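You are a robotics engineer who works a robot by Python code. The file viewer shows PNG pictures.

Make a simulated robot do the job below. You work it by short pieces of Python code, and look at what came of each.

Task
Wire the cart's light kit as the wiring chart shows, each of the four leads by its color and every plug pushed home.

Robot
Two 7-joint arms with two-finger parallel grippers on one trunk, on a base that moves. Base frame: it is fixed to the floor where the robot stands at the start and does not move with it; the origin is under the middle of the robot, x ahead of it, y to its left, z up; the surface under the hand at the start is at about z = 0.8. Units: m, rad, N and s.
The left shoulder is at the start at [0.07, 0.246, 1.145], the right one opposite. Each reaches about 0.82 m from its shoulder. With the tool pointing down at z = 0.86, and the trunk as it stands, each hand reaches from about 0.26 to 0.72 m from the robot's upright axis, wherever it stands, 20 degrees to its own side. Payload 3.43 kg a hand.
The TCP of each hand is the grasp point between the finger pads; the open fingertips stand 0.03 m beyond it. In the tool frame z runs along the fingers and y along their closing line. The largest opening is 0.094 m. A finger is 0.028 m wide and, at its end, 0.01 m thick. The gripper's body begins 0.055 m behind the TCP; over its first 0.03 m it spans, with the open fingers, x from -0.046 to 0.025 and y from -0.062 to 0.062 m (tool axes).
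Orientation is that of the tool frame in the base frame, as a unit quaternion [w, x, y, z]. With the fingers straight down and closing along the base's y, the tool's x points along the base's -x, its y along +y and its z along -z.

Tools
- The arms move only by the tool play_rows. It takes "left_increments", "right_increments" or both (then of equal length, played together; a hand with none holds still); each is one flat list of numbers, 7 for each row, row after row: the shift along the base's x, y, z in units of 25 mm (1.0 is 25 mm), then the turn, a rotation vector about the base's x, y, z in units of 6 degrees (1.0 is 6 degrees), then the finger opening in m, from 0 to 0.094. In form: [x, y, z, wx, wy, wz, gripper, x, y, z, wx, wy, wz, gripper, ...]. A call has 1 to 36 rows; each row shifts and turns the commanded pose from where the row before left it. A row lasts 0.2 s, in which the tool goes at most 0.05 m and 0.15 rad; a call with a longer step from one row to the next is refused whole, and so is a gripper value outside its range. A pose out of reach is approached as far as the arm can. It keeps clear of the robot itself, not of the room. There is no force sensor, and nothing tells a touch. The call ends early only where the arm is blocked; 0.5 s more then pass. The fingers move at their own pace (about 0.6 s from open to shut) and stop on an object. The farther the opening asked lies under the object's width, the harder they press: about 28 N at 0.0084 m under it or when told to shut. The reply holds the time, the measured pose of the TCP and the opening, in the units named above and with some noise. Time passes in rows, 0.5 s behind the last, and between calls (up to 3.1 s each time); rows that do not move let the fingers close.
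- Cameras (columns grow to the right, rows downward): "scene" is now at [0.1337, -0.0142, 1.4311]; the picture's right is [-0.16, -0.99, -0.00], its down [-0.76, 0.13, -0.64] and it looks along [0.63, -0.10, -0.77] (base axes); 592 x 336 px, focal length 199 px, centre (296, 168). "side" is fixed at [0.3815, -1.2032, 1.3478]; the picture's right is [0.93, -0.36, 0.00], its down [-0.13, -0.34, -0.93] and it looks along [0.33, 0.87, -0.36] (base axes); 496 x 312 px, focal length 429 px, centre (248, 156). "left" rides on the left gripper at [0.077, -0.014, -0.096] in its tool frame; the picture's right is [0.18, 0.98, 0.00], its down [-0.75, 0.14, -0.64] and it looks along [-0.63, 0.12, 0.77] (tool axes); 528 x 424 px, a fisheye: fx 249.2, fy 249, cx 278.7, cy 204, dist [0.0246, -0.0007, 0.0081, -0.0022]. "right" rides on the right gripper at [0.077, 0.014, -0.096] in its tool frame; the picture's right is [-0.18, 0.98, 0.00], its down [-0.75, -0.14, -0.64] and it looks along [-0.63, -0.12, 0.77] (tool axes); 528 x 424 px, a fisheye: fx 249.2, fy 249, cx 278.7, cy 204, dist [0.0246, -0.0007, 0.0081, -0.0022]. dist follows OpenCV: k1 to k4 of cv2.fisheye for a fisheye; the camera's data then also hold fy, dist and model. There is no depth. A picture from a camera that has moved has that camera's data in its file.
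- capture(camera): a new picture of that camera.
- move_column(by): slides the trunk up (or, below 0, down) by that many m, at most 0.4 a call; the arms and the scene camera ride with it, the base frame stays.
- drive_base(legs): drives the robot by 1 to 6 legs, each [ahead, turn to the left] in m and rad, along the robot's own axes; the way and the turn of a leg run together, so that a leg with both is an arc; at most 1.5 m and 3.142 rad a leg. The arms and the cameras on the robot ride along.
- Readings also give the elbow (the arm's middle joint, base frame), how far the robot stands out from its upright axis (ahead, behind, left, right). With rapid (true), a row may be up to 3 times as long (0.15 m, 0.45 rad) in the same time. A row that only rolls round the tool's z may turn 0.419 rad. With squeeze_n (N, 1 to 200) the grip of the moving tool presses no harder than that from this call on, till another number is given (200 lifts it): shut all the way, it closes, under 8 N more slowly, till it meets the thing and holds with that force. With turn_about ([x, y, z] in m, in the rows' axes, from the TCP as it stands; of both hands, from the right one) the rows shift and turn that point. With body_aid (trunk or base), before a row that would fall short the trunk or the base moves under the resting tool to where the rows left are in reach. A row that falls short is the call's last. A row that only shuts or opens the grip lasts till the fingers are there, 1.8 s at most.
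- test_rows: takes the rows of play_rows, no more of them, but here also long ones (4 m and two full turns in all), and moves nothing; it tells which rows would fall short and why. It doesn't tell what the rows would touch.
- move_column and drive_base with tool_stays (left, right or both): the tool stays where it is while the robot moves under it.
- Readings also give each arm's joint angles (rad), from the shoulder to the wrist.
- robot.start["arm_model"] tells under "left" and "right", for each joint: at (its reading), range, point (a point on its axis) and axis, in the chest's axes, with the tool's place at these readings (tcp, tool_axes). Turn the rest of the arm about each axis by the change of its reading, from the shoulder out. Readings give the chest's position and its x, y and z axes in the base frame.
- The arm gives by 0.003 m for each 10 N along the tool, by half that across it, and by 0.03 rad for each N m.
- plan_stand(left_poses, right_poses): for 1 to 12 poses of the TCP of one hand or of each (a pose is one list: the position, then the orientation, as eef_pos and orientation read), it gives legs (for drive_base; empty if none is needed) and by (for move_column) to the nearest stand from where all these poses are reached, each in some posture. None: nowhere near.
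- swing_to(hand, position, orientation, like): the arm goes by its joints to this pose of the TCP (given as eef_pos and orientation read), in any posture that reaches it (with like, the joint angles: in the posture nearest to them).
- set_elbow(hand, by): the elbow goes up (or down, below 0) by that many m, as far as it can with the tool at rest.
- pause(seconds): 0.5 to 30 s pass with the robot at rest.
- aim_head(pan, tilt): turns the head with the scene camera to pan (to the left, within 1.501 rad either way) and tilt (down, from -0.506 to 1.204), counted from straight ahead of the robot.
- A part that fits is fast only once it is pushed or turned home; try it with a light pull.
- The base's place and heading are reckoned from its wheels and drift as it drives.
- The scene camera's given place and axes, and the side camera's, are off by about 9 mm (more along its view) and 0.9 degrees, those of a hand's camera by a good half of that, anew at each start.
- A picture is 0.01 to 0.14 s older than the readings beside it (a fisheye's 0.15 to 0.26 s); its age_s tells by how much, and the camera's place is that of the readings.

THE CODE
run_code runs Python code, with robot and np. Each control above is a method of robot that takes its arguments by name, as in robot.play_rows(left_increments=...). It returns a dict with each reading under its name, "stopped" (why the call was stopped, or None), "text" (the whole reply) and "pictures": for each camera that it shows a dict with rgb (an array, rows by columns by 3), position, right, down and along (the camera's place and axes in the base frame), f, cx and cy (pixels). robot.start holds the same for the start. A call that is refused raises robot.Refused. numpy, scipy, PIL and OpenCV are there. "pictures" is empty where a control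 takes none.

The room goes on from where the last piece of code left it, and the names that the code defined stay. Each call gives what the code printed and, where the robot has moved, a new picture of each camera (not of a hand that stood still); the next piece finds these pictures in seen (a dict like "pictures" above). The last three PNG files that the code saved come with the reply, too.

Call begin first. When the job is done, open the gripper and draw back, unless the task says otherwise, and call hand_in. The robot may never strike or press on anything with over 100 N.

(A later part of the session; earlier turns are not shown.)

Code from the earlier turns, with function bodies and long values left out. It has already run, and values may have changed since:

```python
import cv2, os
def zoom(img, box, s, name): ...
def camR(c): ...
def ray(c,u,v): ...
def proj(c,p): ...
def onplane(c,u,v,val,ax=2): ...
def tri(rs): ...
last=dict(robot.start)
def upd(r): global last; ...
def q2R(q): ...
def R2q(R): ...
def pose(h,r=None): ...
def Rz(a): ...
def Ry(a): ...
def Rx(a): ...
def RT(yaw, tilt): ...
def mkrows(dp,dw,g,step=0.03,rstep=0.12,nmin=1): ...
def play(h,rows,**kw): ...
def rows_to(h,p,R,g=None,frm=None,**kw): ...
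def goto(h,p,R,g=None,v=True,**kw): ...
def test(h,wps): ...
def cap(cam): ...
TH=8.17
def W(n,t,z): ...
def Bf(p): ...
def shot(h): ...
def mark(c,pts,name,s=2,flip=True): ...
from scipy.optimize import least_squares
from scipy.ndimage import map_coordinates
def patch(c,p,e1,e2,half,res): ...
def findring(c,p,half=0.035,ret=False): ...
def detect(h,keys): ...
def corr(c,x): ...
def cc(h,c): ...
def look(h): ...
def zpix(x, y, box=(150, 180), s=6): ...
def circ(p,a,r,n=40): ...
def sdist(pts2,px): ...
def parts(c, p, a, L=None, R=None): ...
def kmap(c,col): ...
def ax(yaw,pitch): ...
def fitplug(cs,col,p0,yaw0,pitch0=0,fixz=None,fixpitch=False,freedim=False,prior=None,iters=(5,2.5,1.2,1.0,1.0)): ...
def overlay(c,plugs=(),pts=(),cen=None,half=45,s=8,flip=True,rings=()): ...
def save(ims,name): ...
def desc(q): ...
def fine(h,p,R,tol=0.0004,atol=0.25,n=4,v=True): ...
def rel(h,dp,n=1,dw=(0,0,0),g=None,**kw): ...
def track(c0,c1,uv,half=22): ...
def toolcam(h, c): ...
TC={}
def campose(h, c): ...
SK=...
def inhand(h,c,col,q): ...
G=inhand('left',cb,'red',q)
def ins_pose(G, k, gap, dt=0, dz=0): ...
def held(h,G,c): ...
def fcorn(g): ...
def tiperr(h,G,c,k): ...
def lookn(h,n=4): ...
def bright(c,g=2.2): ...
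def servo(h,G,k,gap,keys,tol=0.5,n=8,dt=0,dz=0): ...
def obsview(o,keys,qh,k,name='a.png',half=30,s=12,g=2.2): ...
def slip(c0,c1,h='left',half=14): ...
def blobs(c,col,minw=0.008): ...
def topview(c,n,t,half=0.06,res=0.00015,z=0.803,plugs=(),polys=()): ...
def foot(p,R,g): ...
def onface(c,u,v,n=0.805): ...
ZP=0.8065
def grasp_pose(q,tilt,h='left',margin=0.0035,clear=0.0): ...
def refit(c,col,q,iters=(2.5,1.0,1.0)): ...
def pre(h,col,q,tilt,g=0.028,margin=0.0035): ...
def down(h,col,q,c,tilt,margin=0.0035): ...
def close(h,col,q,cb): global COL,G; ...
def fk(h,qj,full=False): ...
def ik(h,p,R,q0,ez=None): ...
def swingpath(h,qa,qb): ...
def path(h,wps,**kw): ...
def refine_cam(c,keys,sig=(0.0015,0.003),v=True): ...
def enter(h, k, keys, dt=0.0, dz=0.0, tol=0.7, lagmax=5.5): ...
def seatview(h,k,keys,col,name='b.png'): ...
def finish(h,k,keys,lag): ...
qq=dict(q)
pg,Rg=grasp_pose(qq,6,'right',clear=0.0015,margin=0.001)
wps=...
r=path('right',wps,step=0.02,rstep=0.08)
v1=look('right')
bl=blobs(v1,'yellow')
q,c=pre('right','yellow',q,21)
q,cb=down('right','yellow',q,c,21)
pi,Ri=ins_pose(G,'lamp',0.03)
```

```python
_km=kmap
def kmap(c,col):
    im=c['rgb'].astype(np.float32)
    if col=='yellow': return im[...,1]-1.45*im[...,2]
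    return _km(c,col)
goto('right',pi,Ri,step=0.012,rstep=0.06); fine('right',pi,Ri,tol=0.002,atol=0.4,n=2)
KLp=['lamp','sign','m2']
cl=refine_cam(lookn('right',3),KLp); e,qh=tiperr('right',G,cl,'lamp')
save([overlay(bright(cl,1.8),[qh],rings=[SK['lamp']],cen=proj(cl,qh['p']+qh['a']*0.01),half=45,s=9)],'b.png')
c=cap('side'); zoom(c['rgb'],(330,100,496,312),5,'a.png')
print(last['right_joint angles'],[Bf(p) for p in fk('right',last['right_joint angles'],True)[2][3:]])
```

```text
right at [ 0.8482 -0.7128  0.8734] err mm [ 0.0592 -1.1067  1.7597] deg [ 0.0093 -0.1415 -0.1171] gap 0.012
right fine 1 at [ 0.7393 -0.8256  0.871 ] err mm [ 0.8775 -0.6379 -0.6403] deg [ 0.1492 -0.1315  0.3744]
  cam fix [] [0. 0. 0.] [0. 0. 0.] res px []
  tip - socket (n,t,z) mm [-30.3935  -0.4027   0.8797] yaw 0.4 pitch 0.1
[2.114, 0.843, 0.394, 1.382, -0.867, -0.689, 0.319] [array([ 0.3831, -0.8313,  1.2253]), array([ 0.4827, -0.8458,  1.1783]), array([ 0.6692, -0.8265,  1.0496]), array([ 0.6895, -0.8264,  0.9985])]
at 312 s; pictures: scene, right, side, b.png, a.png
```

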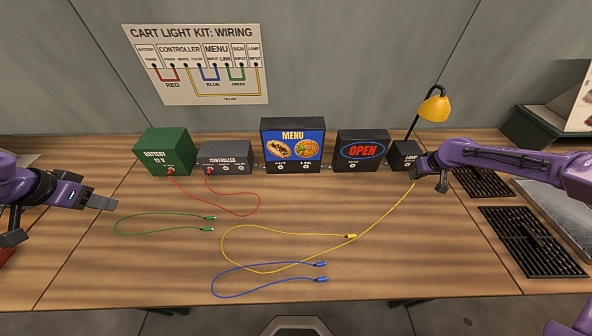

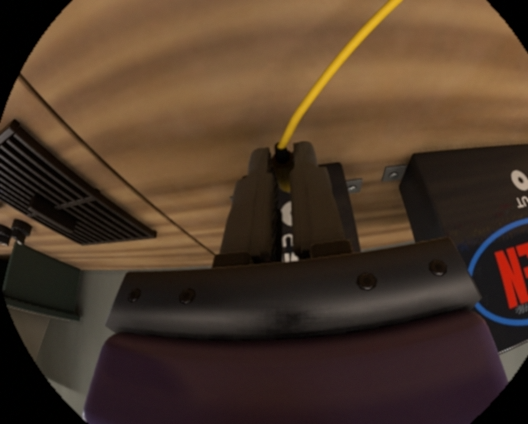

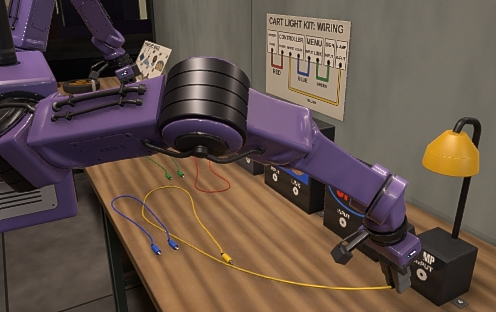

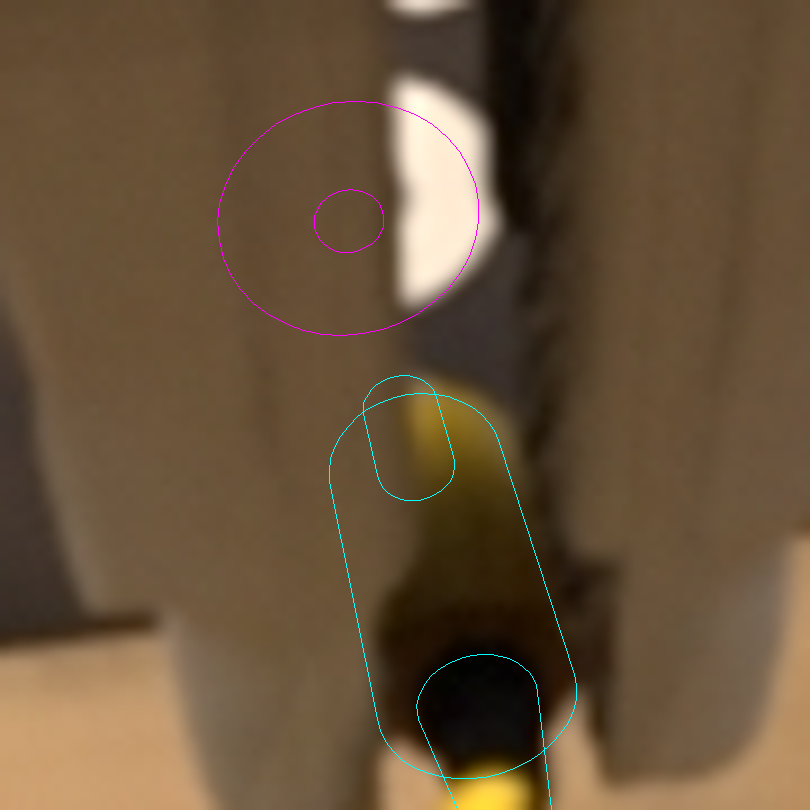

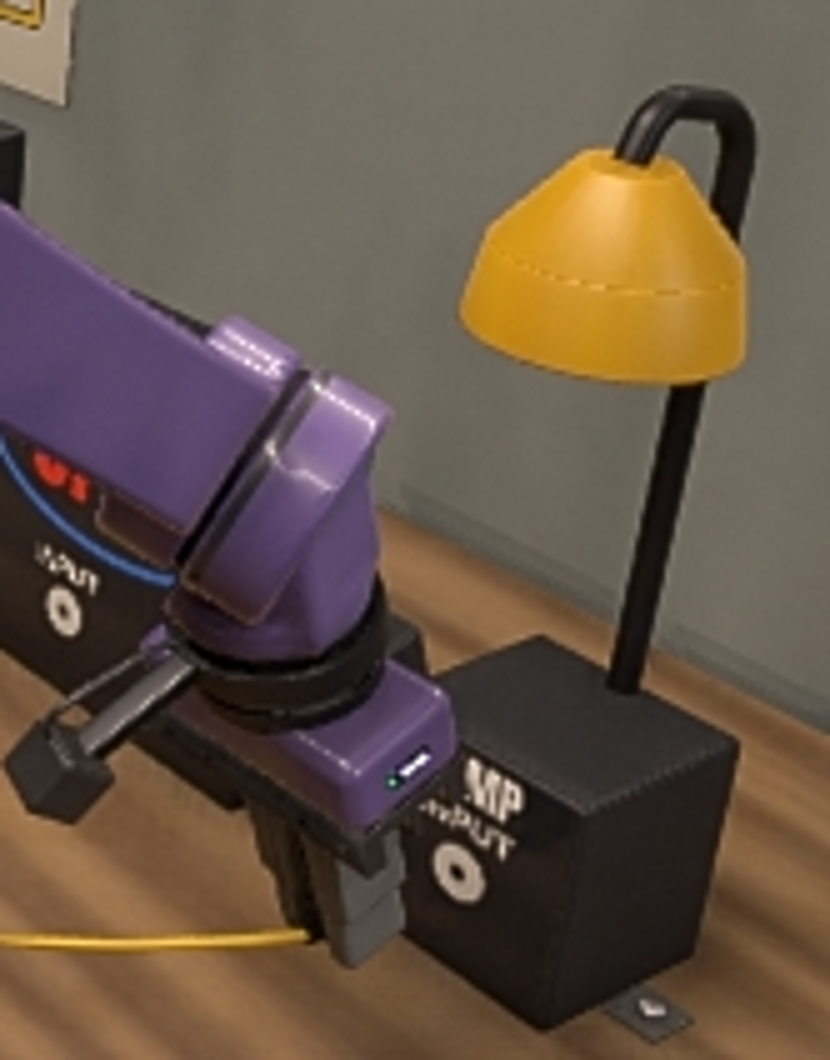

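```python
loc=[]
for (dn,dt,dz) in [(0,0.04,0),(-0.01,0.06,0.015),(0,-0.045,0),(0,-0.06,0.01)]:
    goto('right',pi+W(dn,dt,dz),Ri,step=0.015,v=False)
    c=lookn('right',2); d=findring(c,SK['lamp'],half=0.02); print(Bf(d['q']),d['score'],d['rms'],d['R'])
    c2=refine_cam(c,['lamp','sign'])
    if d['score']>0.8 and d['rms']<0.07: loc.append((c,d['uv']))
p_,res=tri([ray(c,*uv) for c,uv in loc]); print(Bf(p_),res)
goto('right',pi,Ri,step=0.015)
cg=lookn('right',3)
save([overlay(bright(loc[0][0],1.5),cen=(330,190),half=100,s=4),overlay(bright(cg,1.5),cen=(285,200),half=50,s=8)],'a.png')
```

```text
[ 0.805  -0.7511  0.9091] 0.2757384777069092 0.05288421553543554 -15.507025573548336
  cam fix ['sign'] [-1.6963  1.2235 -0.9705] [ 0.0753  0.0825 -0.0748] res px [ 0.02 -0.03]
[ 0.805  -0.7562  0.8663] 0.7703977227210999 0.39146065345679754 70.21014726191908
  cam fix ['sign'] [-1.5142  1.4068 -0.6045] [ 0.0681  0.0921 -0.0502] res px [ 0.03 -0.02]
[ 0.805  -0.8283  0.8451] 0.9570194482803345 0.035402931567551234 11.119653457459544
  cam fix ['lamp'] [-0.551   2.752  -0.0511] [ 0.0289  0.1196 -0.0086] res px [ 0.04 -0.01]
[ 0.805  -0.8274  0.8451] 0.9573184847831726 0.035437121860603736 11.155234790016102
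  cam fix ['lamp'] [-0.5263  1.9028 -0.0202] [ 0.0242  0.0873 -0.0047] res px [ 0.03 -0.01]
[ 0.7956 -0.83    0.8501] [0.000200985100738417, 0.00020098510073834363]
right at [ 0.848  -0.7119  0.8712] err mm [-0.1408 -0.2067 -0.4403] deg [ 0.0093 -0.1415 -0.1171] gap 0.012
at 321 s; pictures: scene, side, a.png
```

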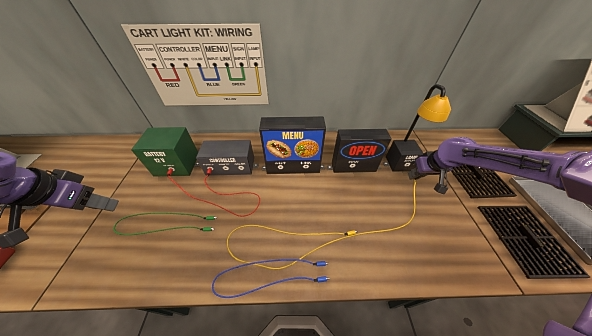

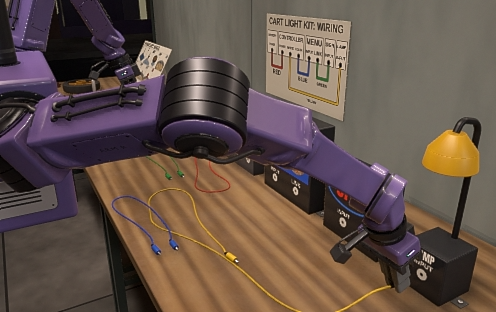

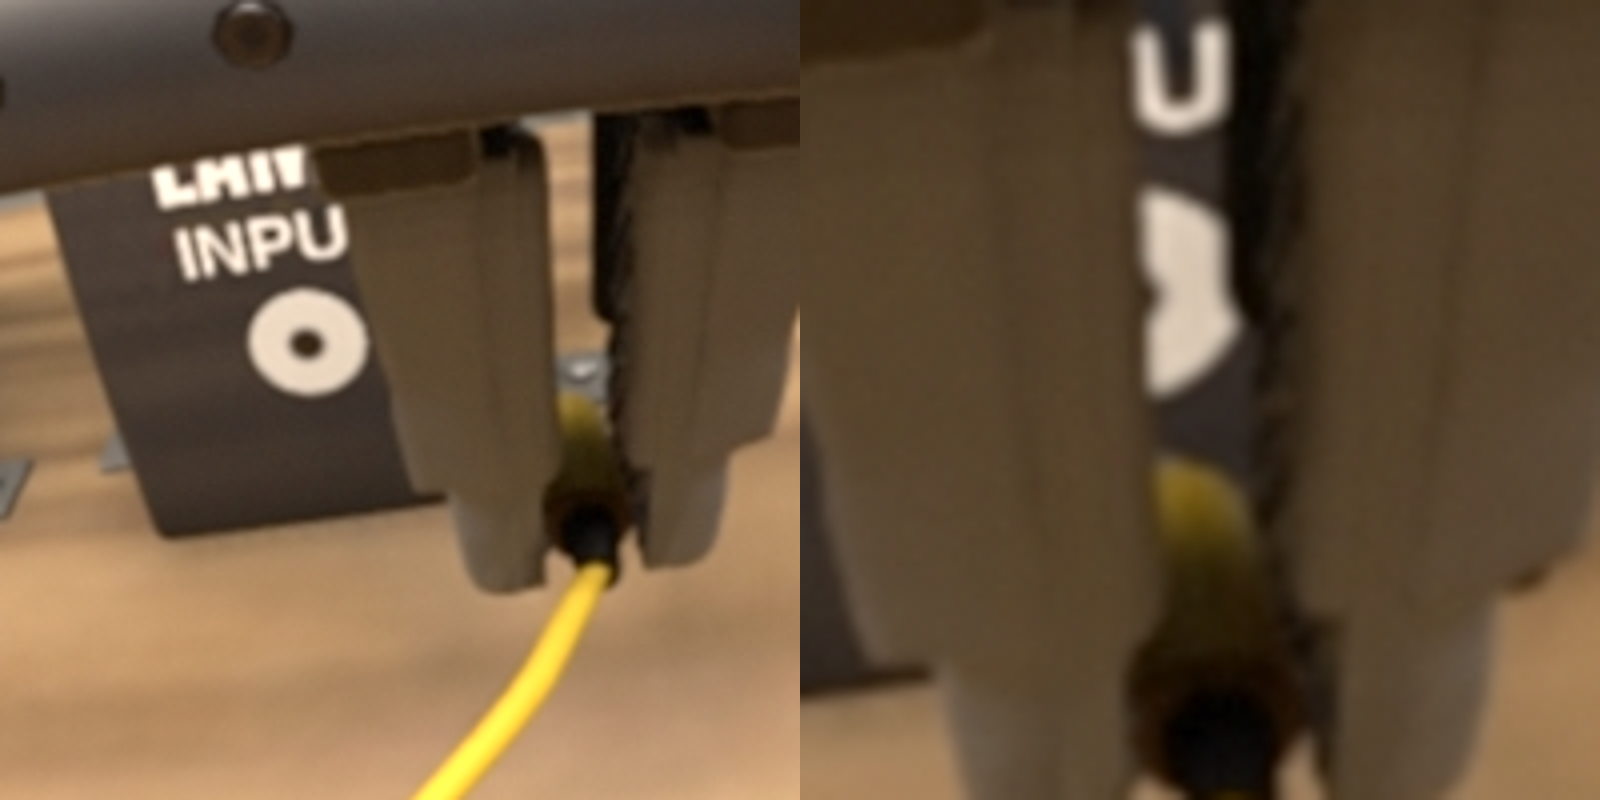

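```python
SKL=dict(SK)
SKR={k:W(0.8057,t,0.8445) for k,t in dict(bat=0.103,c1=-0.047,c2=-0.107,c3=-0.167,m1=-0.3226,m2=-0.4226,sign=-0.6078,lamp=-0.8272).items()}
SK=SKR
def gapmask(h,cs,G):
    g=np.max([c['rgb'].astype(np.float32).mean(2) for c in cs],0)
    b,_,pn=parts(TC[h],G['p'],G['a']); v0=int(pn[:,1].max()+1); u0=int(proj(TC[h],G['p'])[0]+(-3 if h=='right' else 4))
    m=np.zeros(g.shape,np.uint8); m[v0:245,u0-12:u0+13]=g[v0:245,u0-12:u0+13]>95
    return cv2.erode(m,np.ones((1,3),np.uint8))>0
def mkref(c,k):
    d=findring(c,SK[k],half=0.02); assert d['score']>0.8
    im,A,B_=patch(c,d['q'],W(0,-1,0),np.array([0,0,-1.]),0.04,0.00025)
    return im.astype(np.float32).mean(2)
def gapfit(c,k,ref,mask,v=False):
    vs,us=np.nonzero(mask); X=[]
    for u_,v_ in zip(us,vs): X.append(onface(c,u_,v_,Bf(SK[k])[0])-Bf(SK[k]))
    X=np.array(X); val=c['rgb'].astype(np.float32).mean(2)[vs,us]
    ok=(np.abs(X[:,1])<0.012)&(X[:,2]<0.026)&(X[:,2]>-0.02); X=X[ok]; val=val[ok]
    Xa=X[:,2]/0.02
    def f(s):
        m=map_coordinates(ref,[160-(X[:,2]-s[1]/1000)/0.00025,160-(X[:,1]-s[0]/1000)/0.00025],order=1)
        A=np.c_[m,np.ones_like(m),m*Xa]; co=np.linalg.lstsq(A,val,rcond=None)[0]
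        return A@co-val
    best=min(((np.sum(f([a,b])**2),a,b) for a in np.arange(-4,4.1,.5) for b in np.arange(-4,4.1,.5)))
    s=least_squares(f,best[1:],diff_step=None,jac=lambda s:np.array([(f(s+e)-f(s-e))/.1 for e in np.eye(2)*.05]).T)
    if v: print('  gapfit',s.x,'rel rms',np.std(s.fun)/np.std(val),len(val))
    return s.x,np.std(s.fun)/np.std(val)
GAP={}
_rc=refine_cam
def refine_cam(c,keys,v=True,**kw):
    c2=_rc(c,[k for k in keys if k!=GAP.get('k')],v=v,**kw)
    if GAP:
        s,q_=gapfit(c2,GAP['k'],GAP['ref'],GAP['mask'],v=v)
        if q_<0.35:
            c2['position']=c2['position']-W(0,s[0],s[1])/1000
        print('[gap %.1f %.1f q%.2f]'%(*s,q_),end='')
    return c2
GAP.update(k='lamp',ref=mkref(loc[1][0],'lamp'),mask=gapmask('right',[loc[0][0],loc[1][0],cg],G))
cl=refine_cam(cg,KLp); e,qh=tiperr('right',G,cl,'lamp')
cm=dict(cl); cm['rgb']=cl['rgb'].copy(); cm['rgb'][GAP['mask'],2]=255; cm.pop('rgbf')
cl,qh,e=servo('right',G,'lamp',0.006,KLp,tol=0.8,n=3)
save([overlay(cm,cen=(285,200),half=50,s=8),overlay(bright(cl,1.8),[qh],rings=[SK['lamp']],cen=(285,200),half=50,s=8)],'a.png')
```

```text
cam fix [] [0. 0. 0.] [0. 0. 0.] res px []
  gapfit [0.4714 1.3934] rel rms 0.25290643073518054 154
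[gap 0.5 1.4 q0.25]  tip - socket (n,t,z) mm [-30.472    2.6053  -0.7855] yaw -0.0 pitch 0.2
[gap 0.5 1.4 q0.21]  tip - socket (n,t,z) mm [-30.5938   2.4965  -0.8895] yaw -0.1 pitch 0.2
[gap 1.4 1.0 q0.12]  tip - socket (n,t,z) mm [-5.5488 -0.1595 -0.1247] yaw 0.0 pitch 0.1
at 323 s; pictures: scene, right, side, a.png
```

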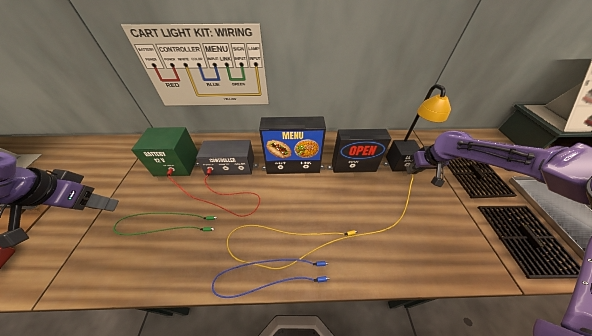

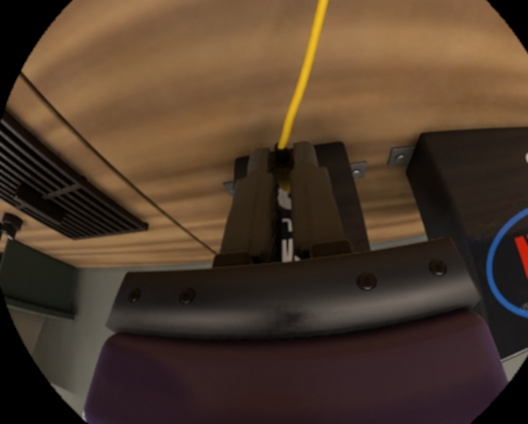

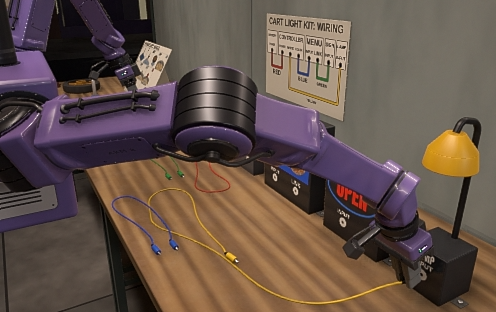

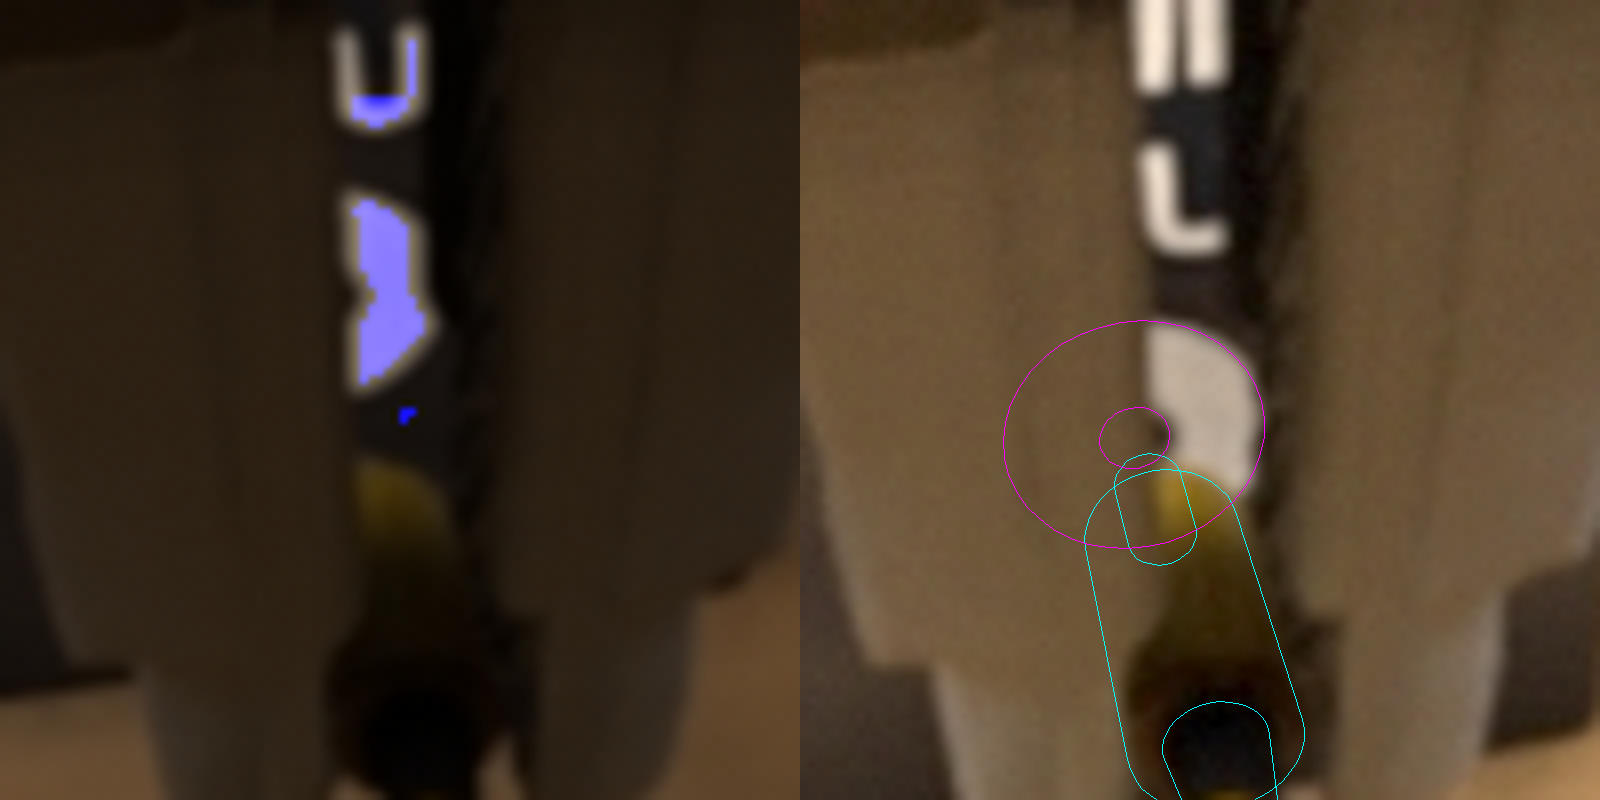

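```python
from matplotlib.path import Path as _P
```

```text
Traceback (most recent call last):
  File "code53", line 2, in <module>
    from matplotlib.path import Path as _P
ModuleNotFoundError: No module named 'matplotlib'
at 323 s; pictures: none, as the robot has not moved
```

```python
poly=np.array([(352,10),(410,10),(414,290),(432,340),(434,440),(368,440),(360,290)],float)
uv=np.c_[235+(799-poly[:,0]+.5)/8-.5,150+(799-poly[:,1]+.5)/8-.5]
m=np.zeros((424,528),np.uint8); cv2.fillPoly(m,[np.round(uv*16).astype(np.int32)],1,shift=4); MASKR=m>0
GAP['mask']=MASKR
cl,qh,e,cmdn=enter('right','lamp',KLp,0.2,-0.2)
save([overlay(bright(cl,2.2),[qh],rings=[SK['lamp']],half=32,s=12)],'b.png')
```

```text
[gap 1.2 0.9 q0.15]  tip - socket (n,t,z) mm [-5.5505  0.0857 -0.0173] yaw 0.0 pitch 0.1
[gap 0.9 -0.0 q0.14]  tip - socket (n,t,z) mm [-4.3372 -0.0418  0.5792] yaw -0.1 pitch 0.0
[gap 0.4 0.7 q0.12]  tip - socket (n,t,z) mm [-0.1953  0.7523 -0.7486] yaw 0.0 pitch 0.1
[gap 0.5 2.0 q0.13]  tip - socket (n,t,z) mm [-1.6889 -0.49   -0.0289] yaw -0.1 pitch 0.1
[gap 0.6 2.0 q0.13]  tip - socket (n,t,z) mm [-1.6749 -0.4421  0.0205] yaw -0.1 pitch 0.1
[gap 0.3 2.2 q0.12]cmd 0.3 slip [ 0.36 -0.2 ]   tip - socket (n,t,z) mm [ 0.0165 -0.5187 -0.5509] yaw 0.0 pitch 0.1
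[gap 0.1 2.3 q0.12]cmd 2.3 slip [ 0.47 -0.21]   tip - socket (n,t,z) mm [0.7367 0.4605 0.4573] yaw 0.0 pitch 0.2
[gap 0.4 1.3 q0.10]cmd 4.3 slip [0.53 0.83]   tip - socket (n,t,z) mm [1.8217 0.247  0.2276] yaw 0.0 pitch -0.0
[gap 0.2 1.4 q0.12]cmd 6.3 slip [0.6  0.71]   tip - socket (n,t,z) mm [ 4.0427  0.0834 -0.4992] yaw -0.0 pitch 0.0
[gap 0.0 0.9 q0.11]cmd 8.3 slip [0.57 0.74]   tip - socket (n,t,z) mm [ 4.5969  0.21   -0.0167] yaw 0.0 pitch -0.4
[gap 0.1 2.3 q0.12]cmd 10.3 slip [0.56 0.72]   tip - socket (n,t,z) mm [ 6.166   0.1037 -0.6593] yaw 0.2 pitch -0.7
[gap -0.9 1.3 q0.13]cmd 12.3 slip [0.38 0.7 ]   tip - socket (n,t,z) mm [ 6.4076  0.1582 -0.1517] yaw 0.2 pitch -0.7
at 336 s; pictures: scene, right, side, b.png
```

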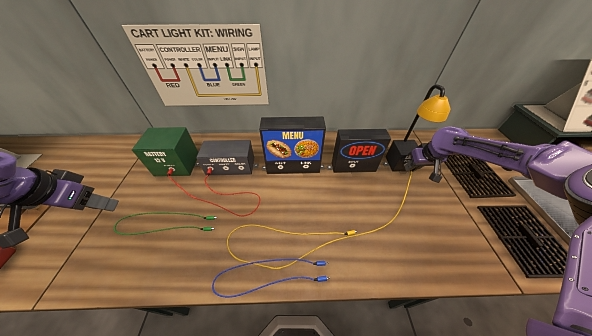

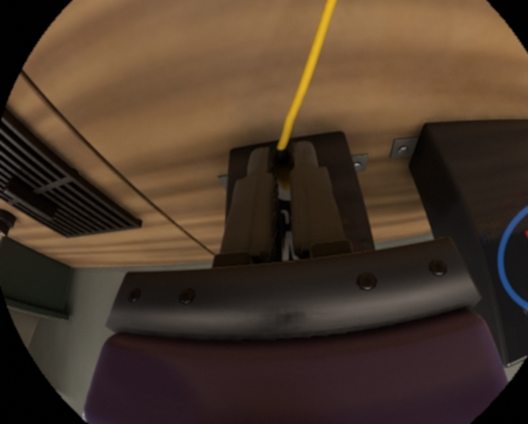

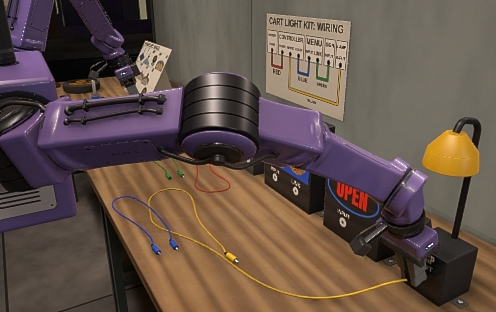

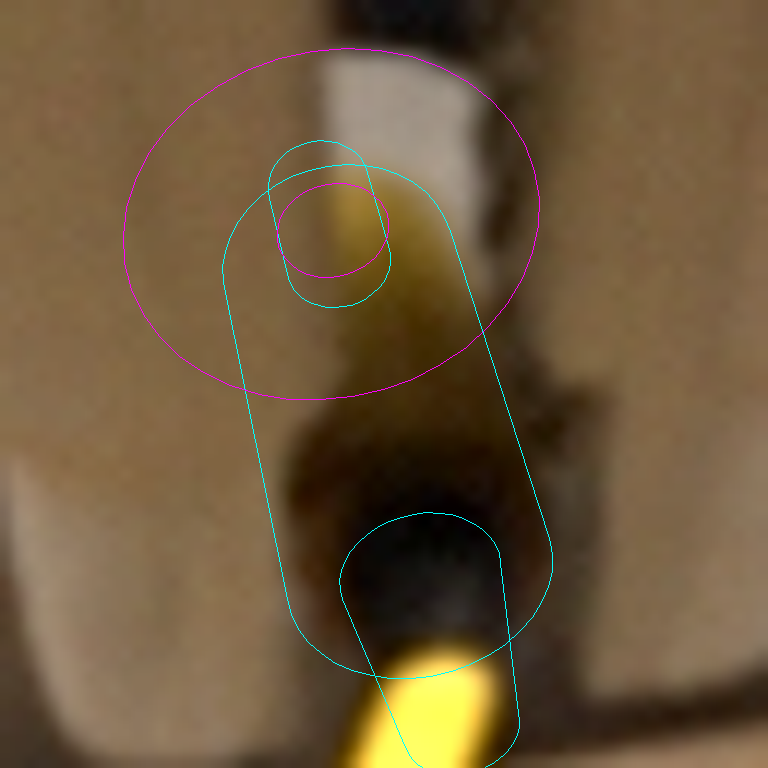

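```python
def pushon(h,k,keys,cmdn,cref,n=3,lagmax=8):
    for i in range(n):
        rel(h,W(0.002,0,0),n=2); cmdn+=2
        c=refine_cam(look(h),keys,v=False); sl=slip(cref,c,h); print('cmd',round(cmdn,1),'slip',sl,last['stopped'] or '',end=''); e,q=tiperr(h,G,c,k)
        if last['stopped'] or cmdn-e[0]>lagmax or (sl is not None and np.abs(sl).max()>2.5): break
    return c,q,e,cmdn
cl,qh,e,cmdn=pushon('right','lamp',KLp,cmdn,cl,n=3)
save([overlay(bright(cl,2.2),[qh],rings=[SK['lamp']],half=32,s=12)],'b.png')
```

```text
[gap -0.3 1.8 q0.16]cmd 14.3 slip [ 0.55 -0.16]   tip - socket (n,t,z) mm [ 9.5008  0.0367 -0.9193] yaw 0.1 pitch -0.6
[gap 0.8 2.3 q0.21]cmd 16.3 slip [ 0.12 -0.05]   tip - socket (n,t,z) mm [11.8435  0.0396 -1.1384] yaw 0.2 pitch -0.6
[gap 0.2 1.5 q0.20]cmd 18.3 slip [ 0.12 -0.27]   tip - socket (n,t,z) mm [11.0797  0.0872 -0.7105] yaw 0.4 pitch -0.8
at 340 s; pictures: scene, right, side, b.png
```

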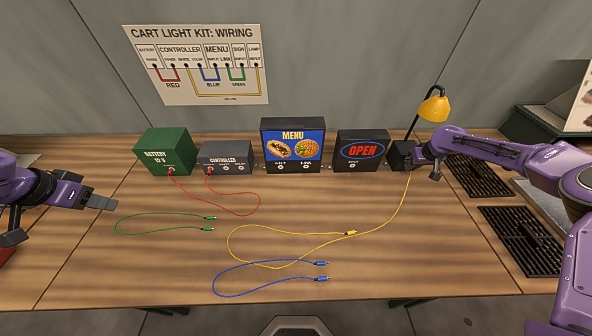

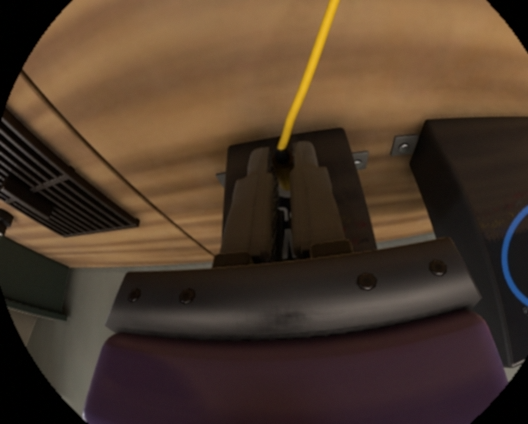

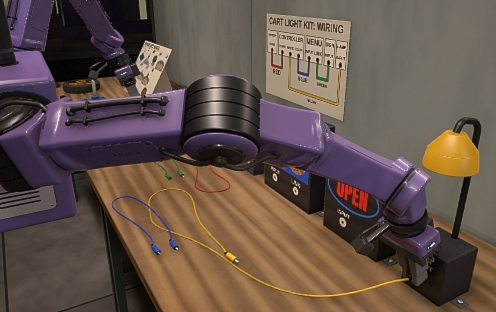

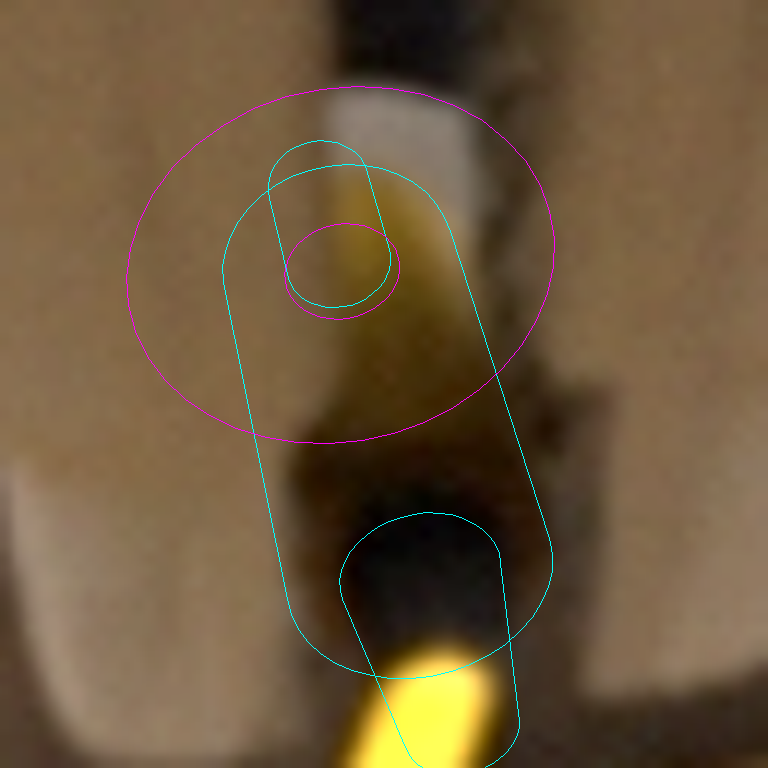

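```python
c=finish('right','lamp',KLp,cmdn-11.3)
```

```text
gap 0.0116
[gap 0.3 0.2 q0.13]  tip - socket (n,t,z) mm [ 8.1608 -0.2327 -2.6447] yaw 0.1 pitch -0.3
[gap 0.3 2.5 q0.13]0.003 [-0.07 -0.23]  tip - socket (n,t,z) mm [ 8.1617 -0.1838 -2.6368] yaw 0.2 pitch -0.3
[gap -0.1 0.9 q0.12]0.003 [-0.15  0.37]  tip - socket (n,t,z) mm [ 7.8099 -0.1177 -2.532 ] yaw 0.2 pitch -0.8
[gap -0.5 1.4 q0.13]-0.006 [0.2  0.22]  tip - socket (n,t,z) mm [ 7.282   0.0066 -2.1416] yaw 0.1 pitch -0.3
[gap -0.2 2.1 q0.13]-0.0015 [0.24 0.11]  tip - socket (n,t,z) mm [ 8.2416 -0.0353 -2.6194] yaw 0.2 pitch -0.1
[gap 0.7 1.1 q0.13]0.0015 [0.37 0.06]  tip - socket (n,t,z) mm [ 8.4377 -0.153  -2.7927] yaw 0.2 pitch -0.2
[gap 0.3 1.7 q0.13]0.002 [ 0.47 -0.02]  tip - socket (n,t,z) mm [ 8.2089 -0.0839 -2.6277] yaw 0.3 pitch -0.2
[gap 1.1 0.7 q0.13]-0.002 [0.39 0.03]  tip - socket (n,t,z) mm [ 7.1087  0.0561 -2.0275] yaw 0.1 pitch -0.1
  cam fix [] [0. 0. 0.] [0. 0. 0.] res px []
  gapfit [0.8834 0.4872] rel rms 0.12740755812797547 48
[gap 0.9 0.5 q0.13]
at 355 s; pictures: scene, right, side, b.png
```

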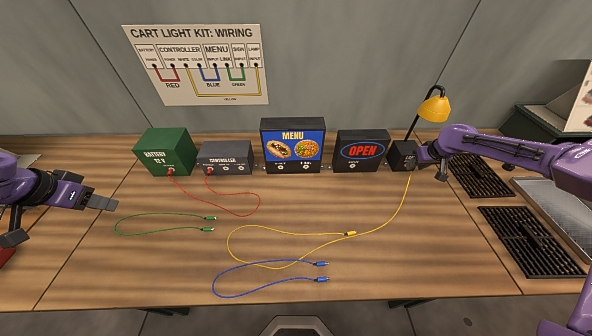

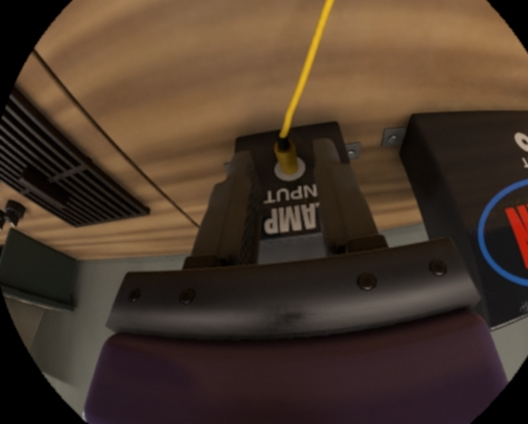

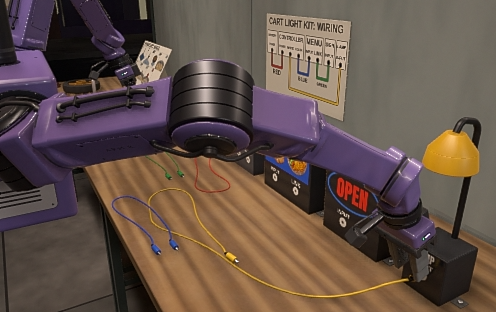

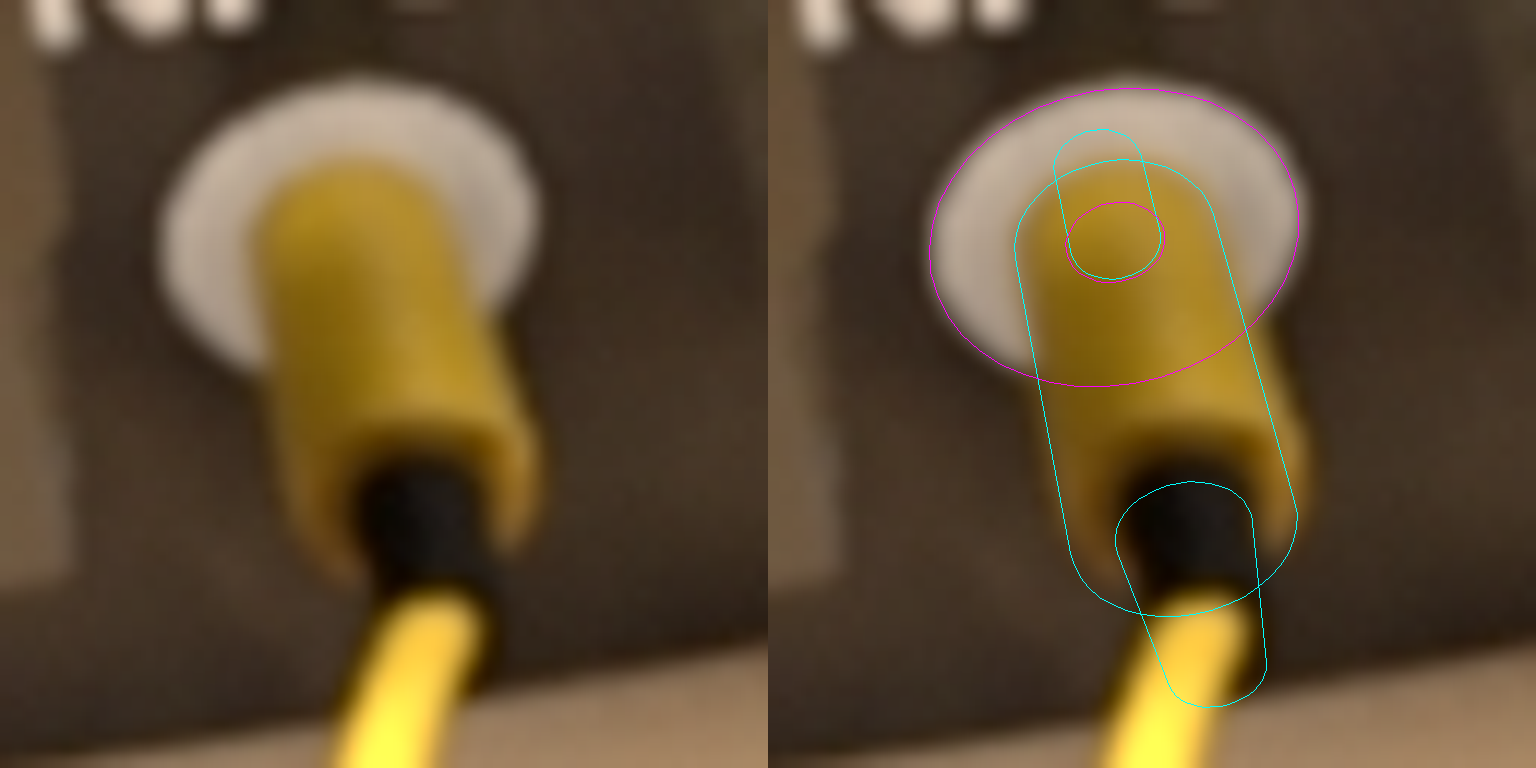

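```python
GAP.clear(); SK=SKL
rel('right',W(-0.07,0,0.04),n=4)
goto('right',W(0.52,-0.82,1.03),RT(TH,15),g=0.094)
Gd=dict(p=np.array([-0.0156,0.0026,0.0333]),a=np.array([-0.9397,0,0.342]))
pi,Ri=ins_pose(Gd,'m2',-0.017)
print(test('left',[(W(0.59,-0.06,0.88),RT(TH-90,15)),(W(0.61,-0.07,0.833),RT(TH-90,20)),(W(0.63,-0.3,0.88),RT(TH-60,20)),(pi,Ri)]))
goto('left',W(0.59,-0.09,0.88),RT(TH-90,15),g=0.05)
v1=look('left'); bl=blobs(v1,'green'); print(last['left_joint angles'])
```

```text
right at [ 0.6329 -0.7365  1.0305] err mm [1.6468 1.2801 0.5   ] deg [-0.0491  0.1337  0.0385] gap 0.0938
left hand would fall short: row 4 (row 4: the arm would meet the robot's body; short by 0.161 m and 0.838 rad; another posture of the arm reaches the last pose; with body_aid the robot looks for a place from which the rows are in reach)
left at [ 0.5985 -0.0055  0.8789] err mm [ 1.6981 -0.2587 -1.1   ] deg [-0.203  -0.4845  0.0722] gap 0.0499
  blob green [ 0.5746 -0.088   0.8065] dir 89.3 138
  blob green [ 0.6146 -0.0875  0.8065] dir -89.6 134
[2.466, 0.145, -0.204, 1.997, 0.702, -0.667, -2.082]
at 363 s; pictures: scene, right, left, side
```

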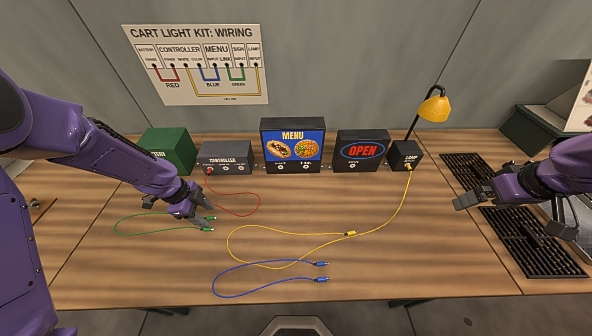

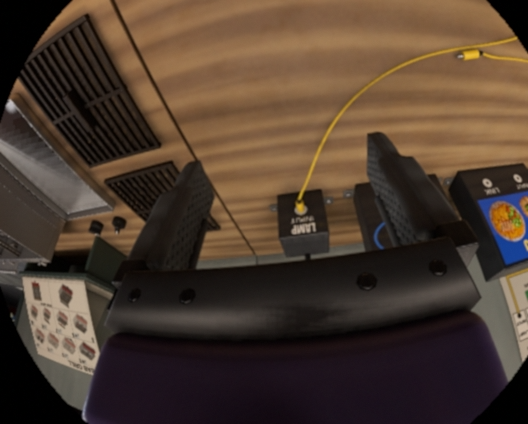

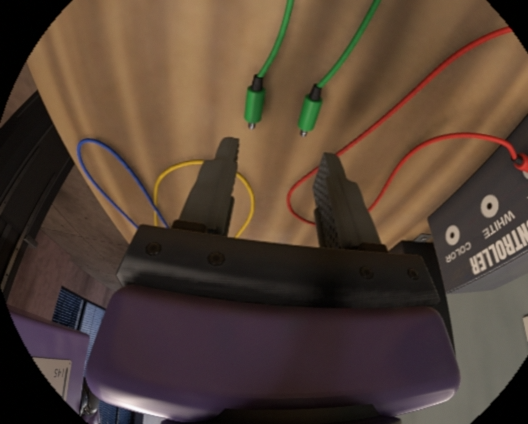

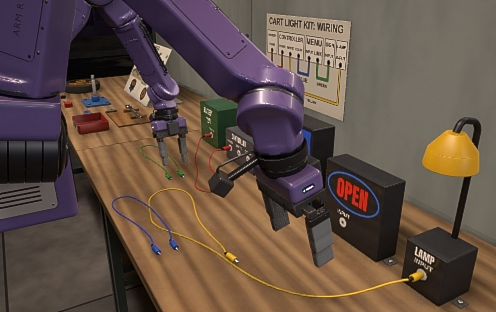

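```python
q=fitplug([v1],'green',bl[1][0]+0.013*ax(TH-90,0),TH-90,fixz=ZP,fixpitch=True); print(desc(q))
pg,Rg=grasp_pose(q,20,'left')
base=[(pg+[0,0,0.018],Rg),(pg,Rg),(pg+[0,0,0.04],Rg)]
p3,R3=ins_pose(Gd,'m2',0.03)
for mid in ([(W(0.66,-0.12,0.89),RT(TH-20,20)),(W(0.70,-0.25,0.89),RT(TH,20))],[(W(0.66,-0.2,0.89),RT(TH-50,35)),(W(0.70,-0.35,0.89),RT(TH-25,35))],[(W(0.66,-0.42,0.89),RT(TH-60,20)),(W(0.66,-0.45,0.833),RT(TH-50,20))]):
    print(test('left',base+mid+[(p3,R3),(pi,Ri)]))
for q0 in ([2.0,0.1,0.6,1.2,-0.8,-1,1.3],[1.8,0.1,1.0,1.2,1.4,1.3,-1.8]):
    x,e_=ik('left',pi,Ri,np.array(q0)); print(np.round(x,2),e_)
print(robot.set_elbow.__doc__)
```

```text
p [ 0.6149 -0.0981  0.8065] yaw -89.2 pitch -0.0 L 25.99 R 6.08 rms 0.83
every row is in reach
every row is in reach
every row is in reach
[ 1.79 -0.23  0.7   0.86 -0.77 -1.03  1.26] 3.0216774484879437e-05
[ 1.66 -0.12  1.    0.86  1.4   1.18 -2.43] 4.907501507314609e-05
None
at 363 s; pictures: scene, side
```

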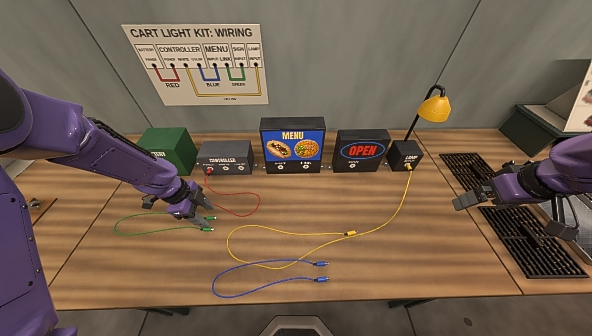

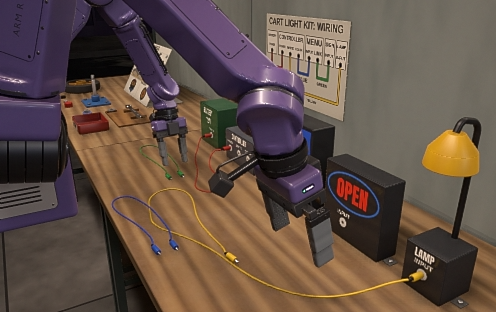

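```python
q,c=pre('left','green',q,20.5)
q,cb=down('left','green',q,c,20.5)
cl=close('left','green',q,cb)
pi,Ri=ins_pose(G,'m2',0.03); print(Bf(pi))
wps=[(W(0.66,-0.14,0.89),RT(TH-20,20)),(W(0.70,-0.27,0.89),RT(TH,20)),(W(0.70,-0.40,0.885),RT(TH,20)),(pi,Ri)]
print(test('left',wps+[(pi+W(0.05,0,0),Ri)]))
```

```text
left fine 1 at [ 0.6134 -0.0714  0.8518] err mm [ 1.474  -0.3375  0.9969] deg [-0.0142  0.1722 -0.2533]
p [ 0.6143 -0.0976  0.8065] yaw -89.4 pitch -0.0 L 25.99 R 6.08 rms 0.97
  grasp err (along,side,z) [ 0.8828  0.3061 -1.2161] p [ 0.6144 -0.0981  0.8065] yaw -89.4 pitch -0.0 L 25.99 R 6.10 rms 1.23
  grasp err (along,side,z) [ 0.0254  0.2244 -0.2246] p [ 0.6153 -0.0969  0.8065] yaw -89.3 pitch -0.0 L 25.99 R 6.10 rms 1.22
gap 0.0118
in tool [-16.1775   2.9085  34.329 ] [-0.9371  0.0021  0.349 ]
gap 0.0118
[ 0.7384 -0.4236  0.8712]
every row is in reach
at 373 s; pictures: scene, left, side, a.png, b.png
```

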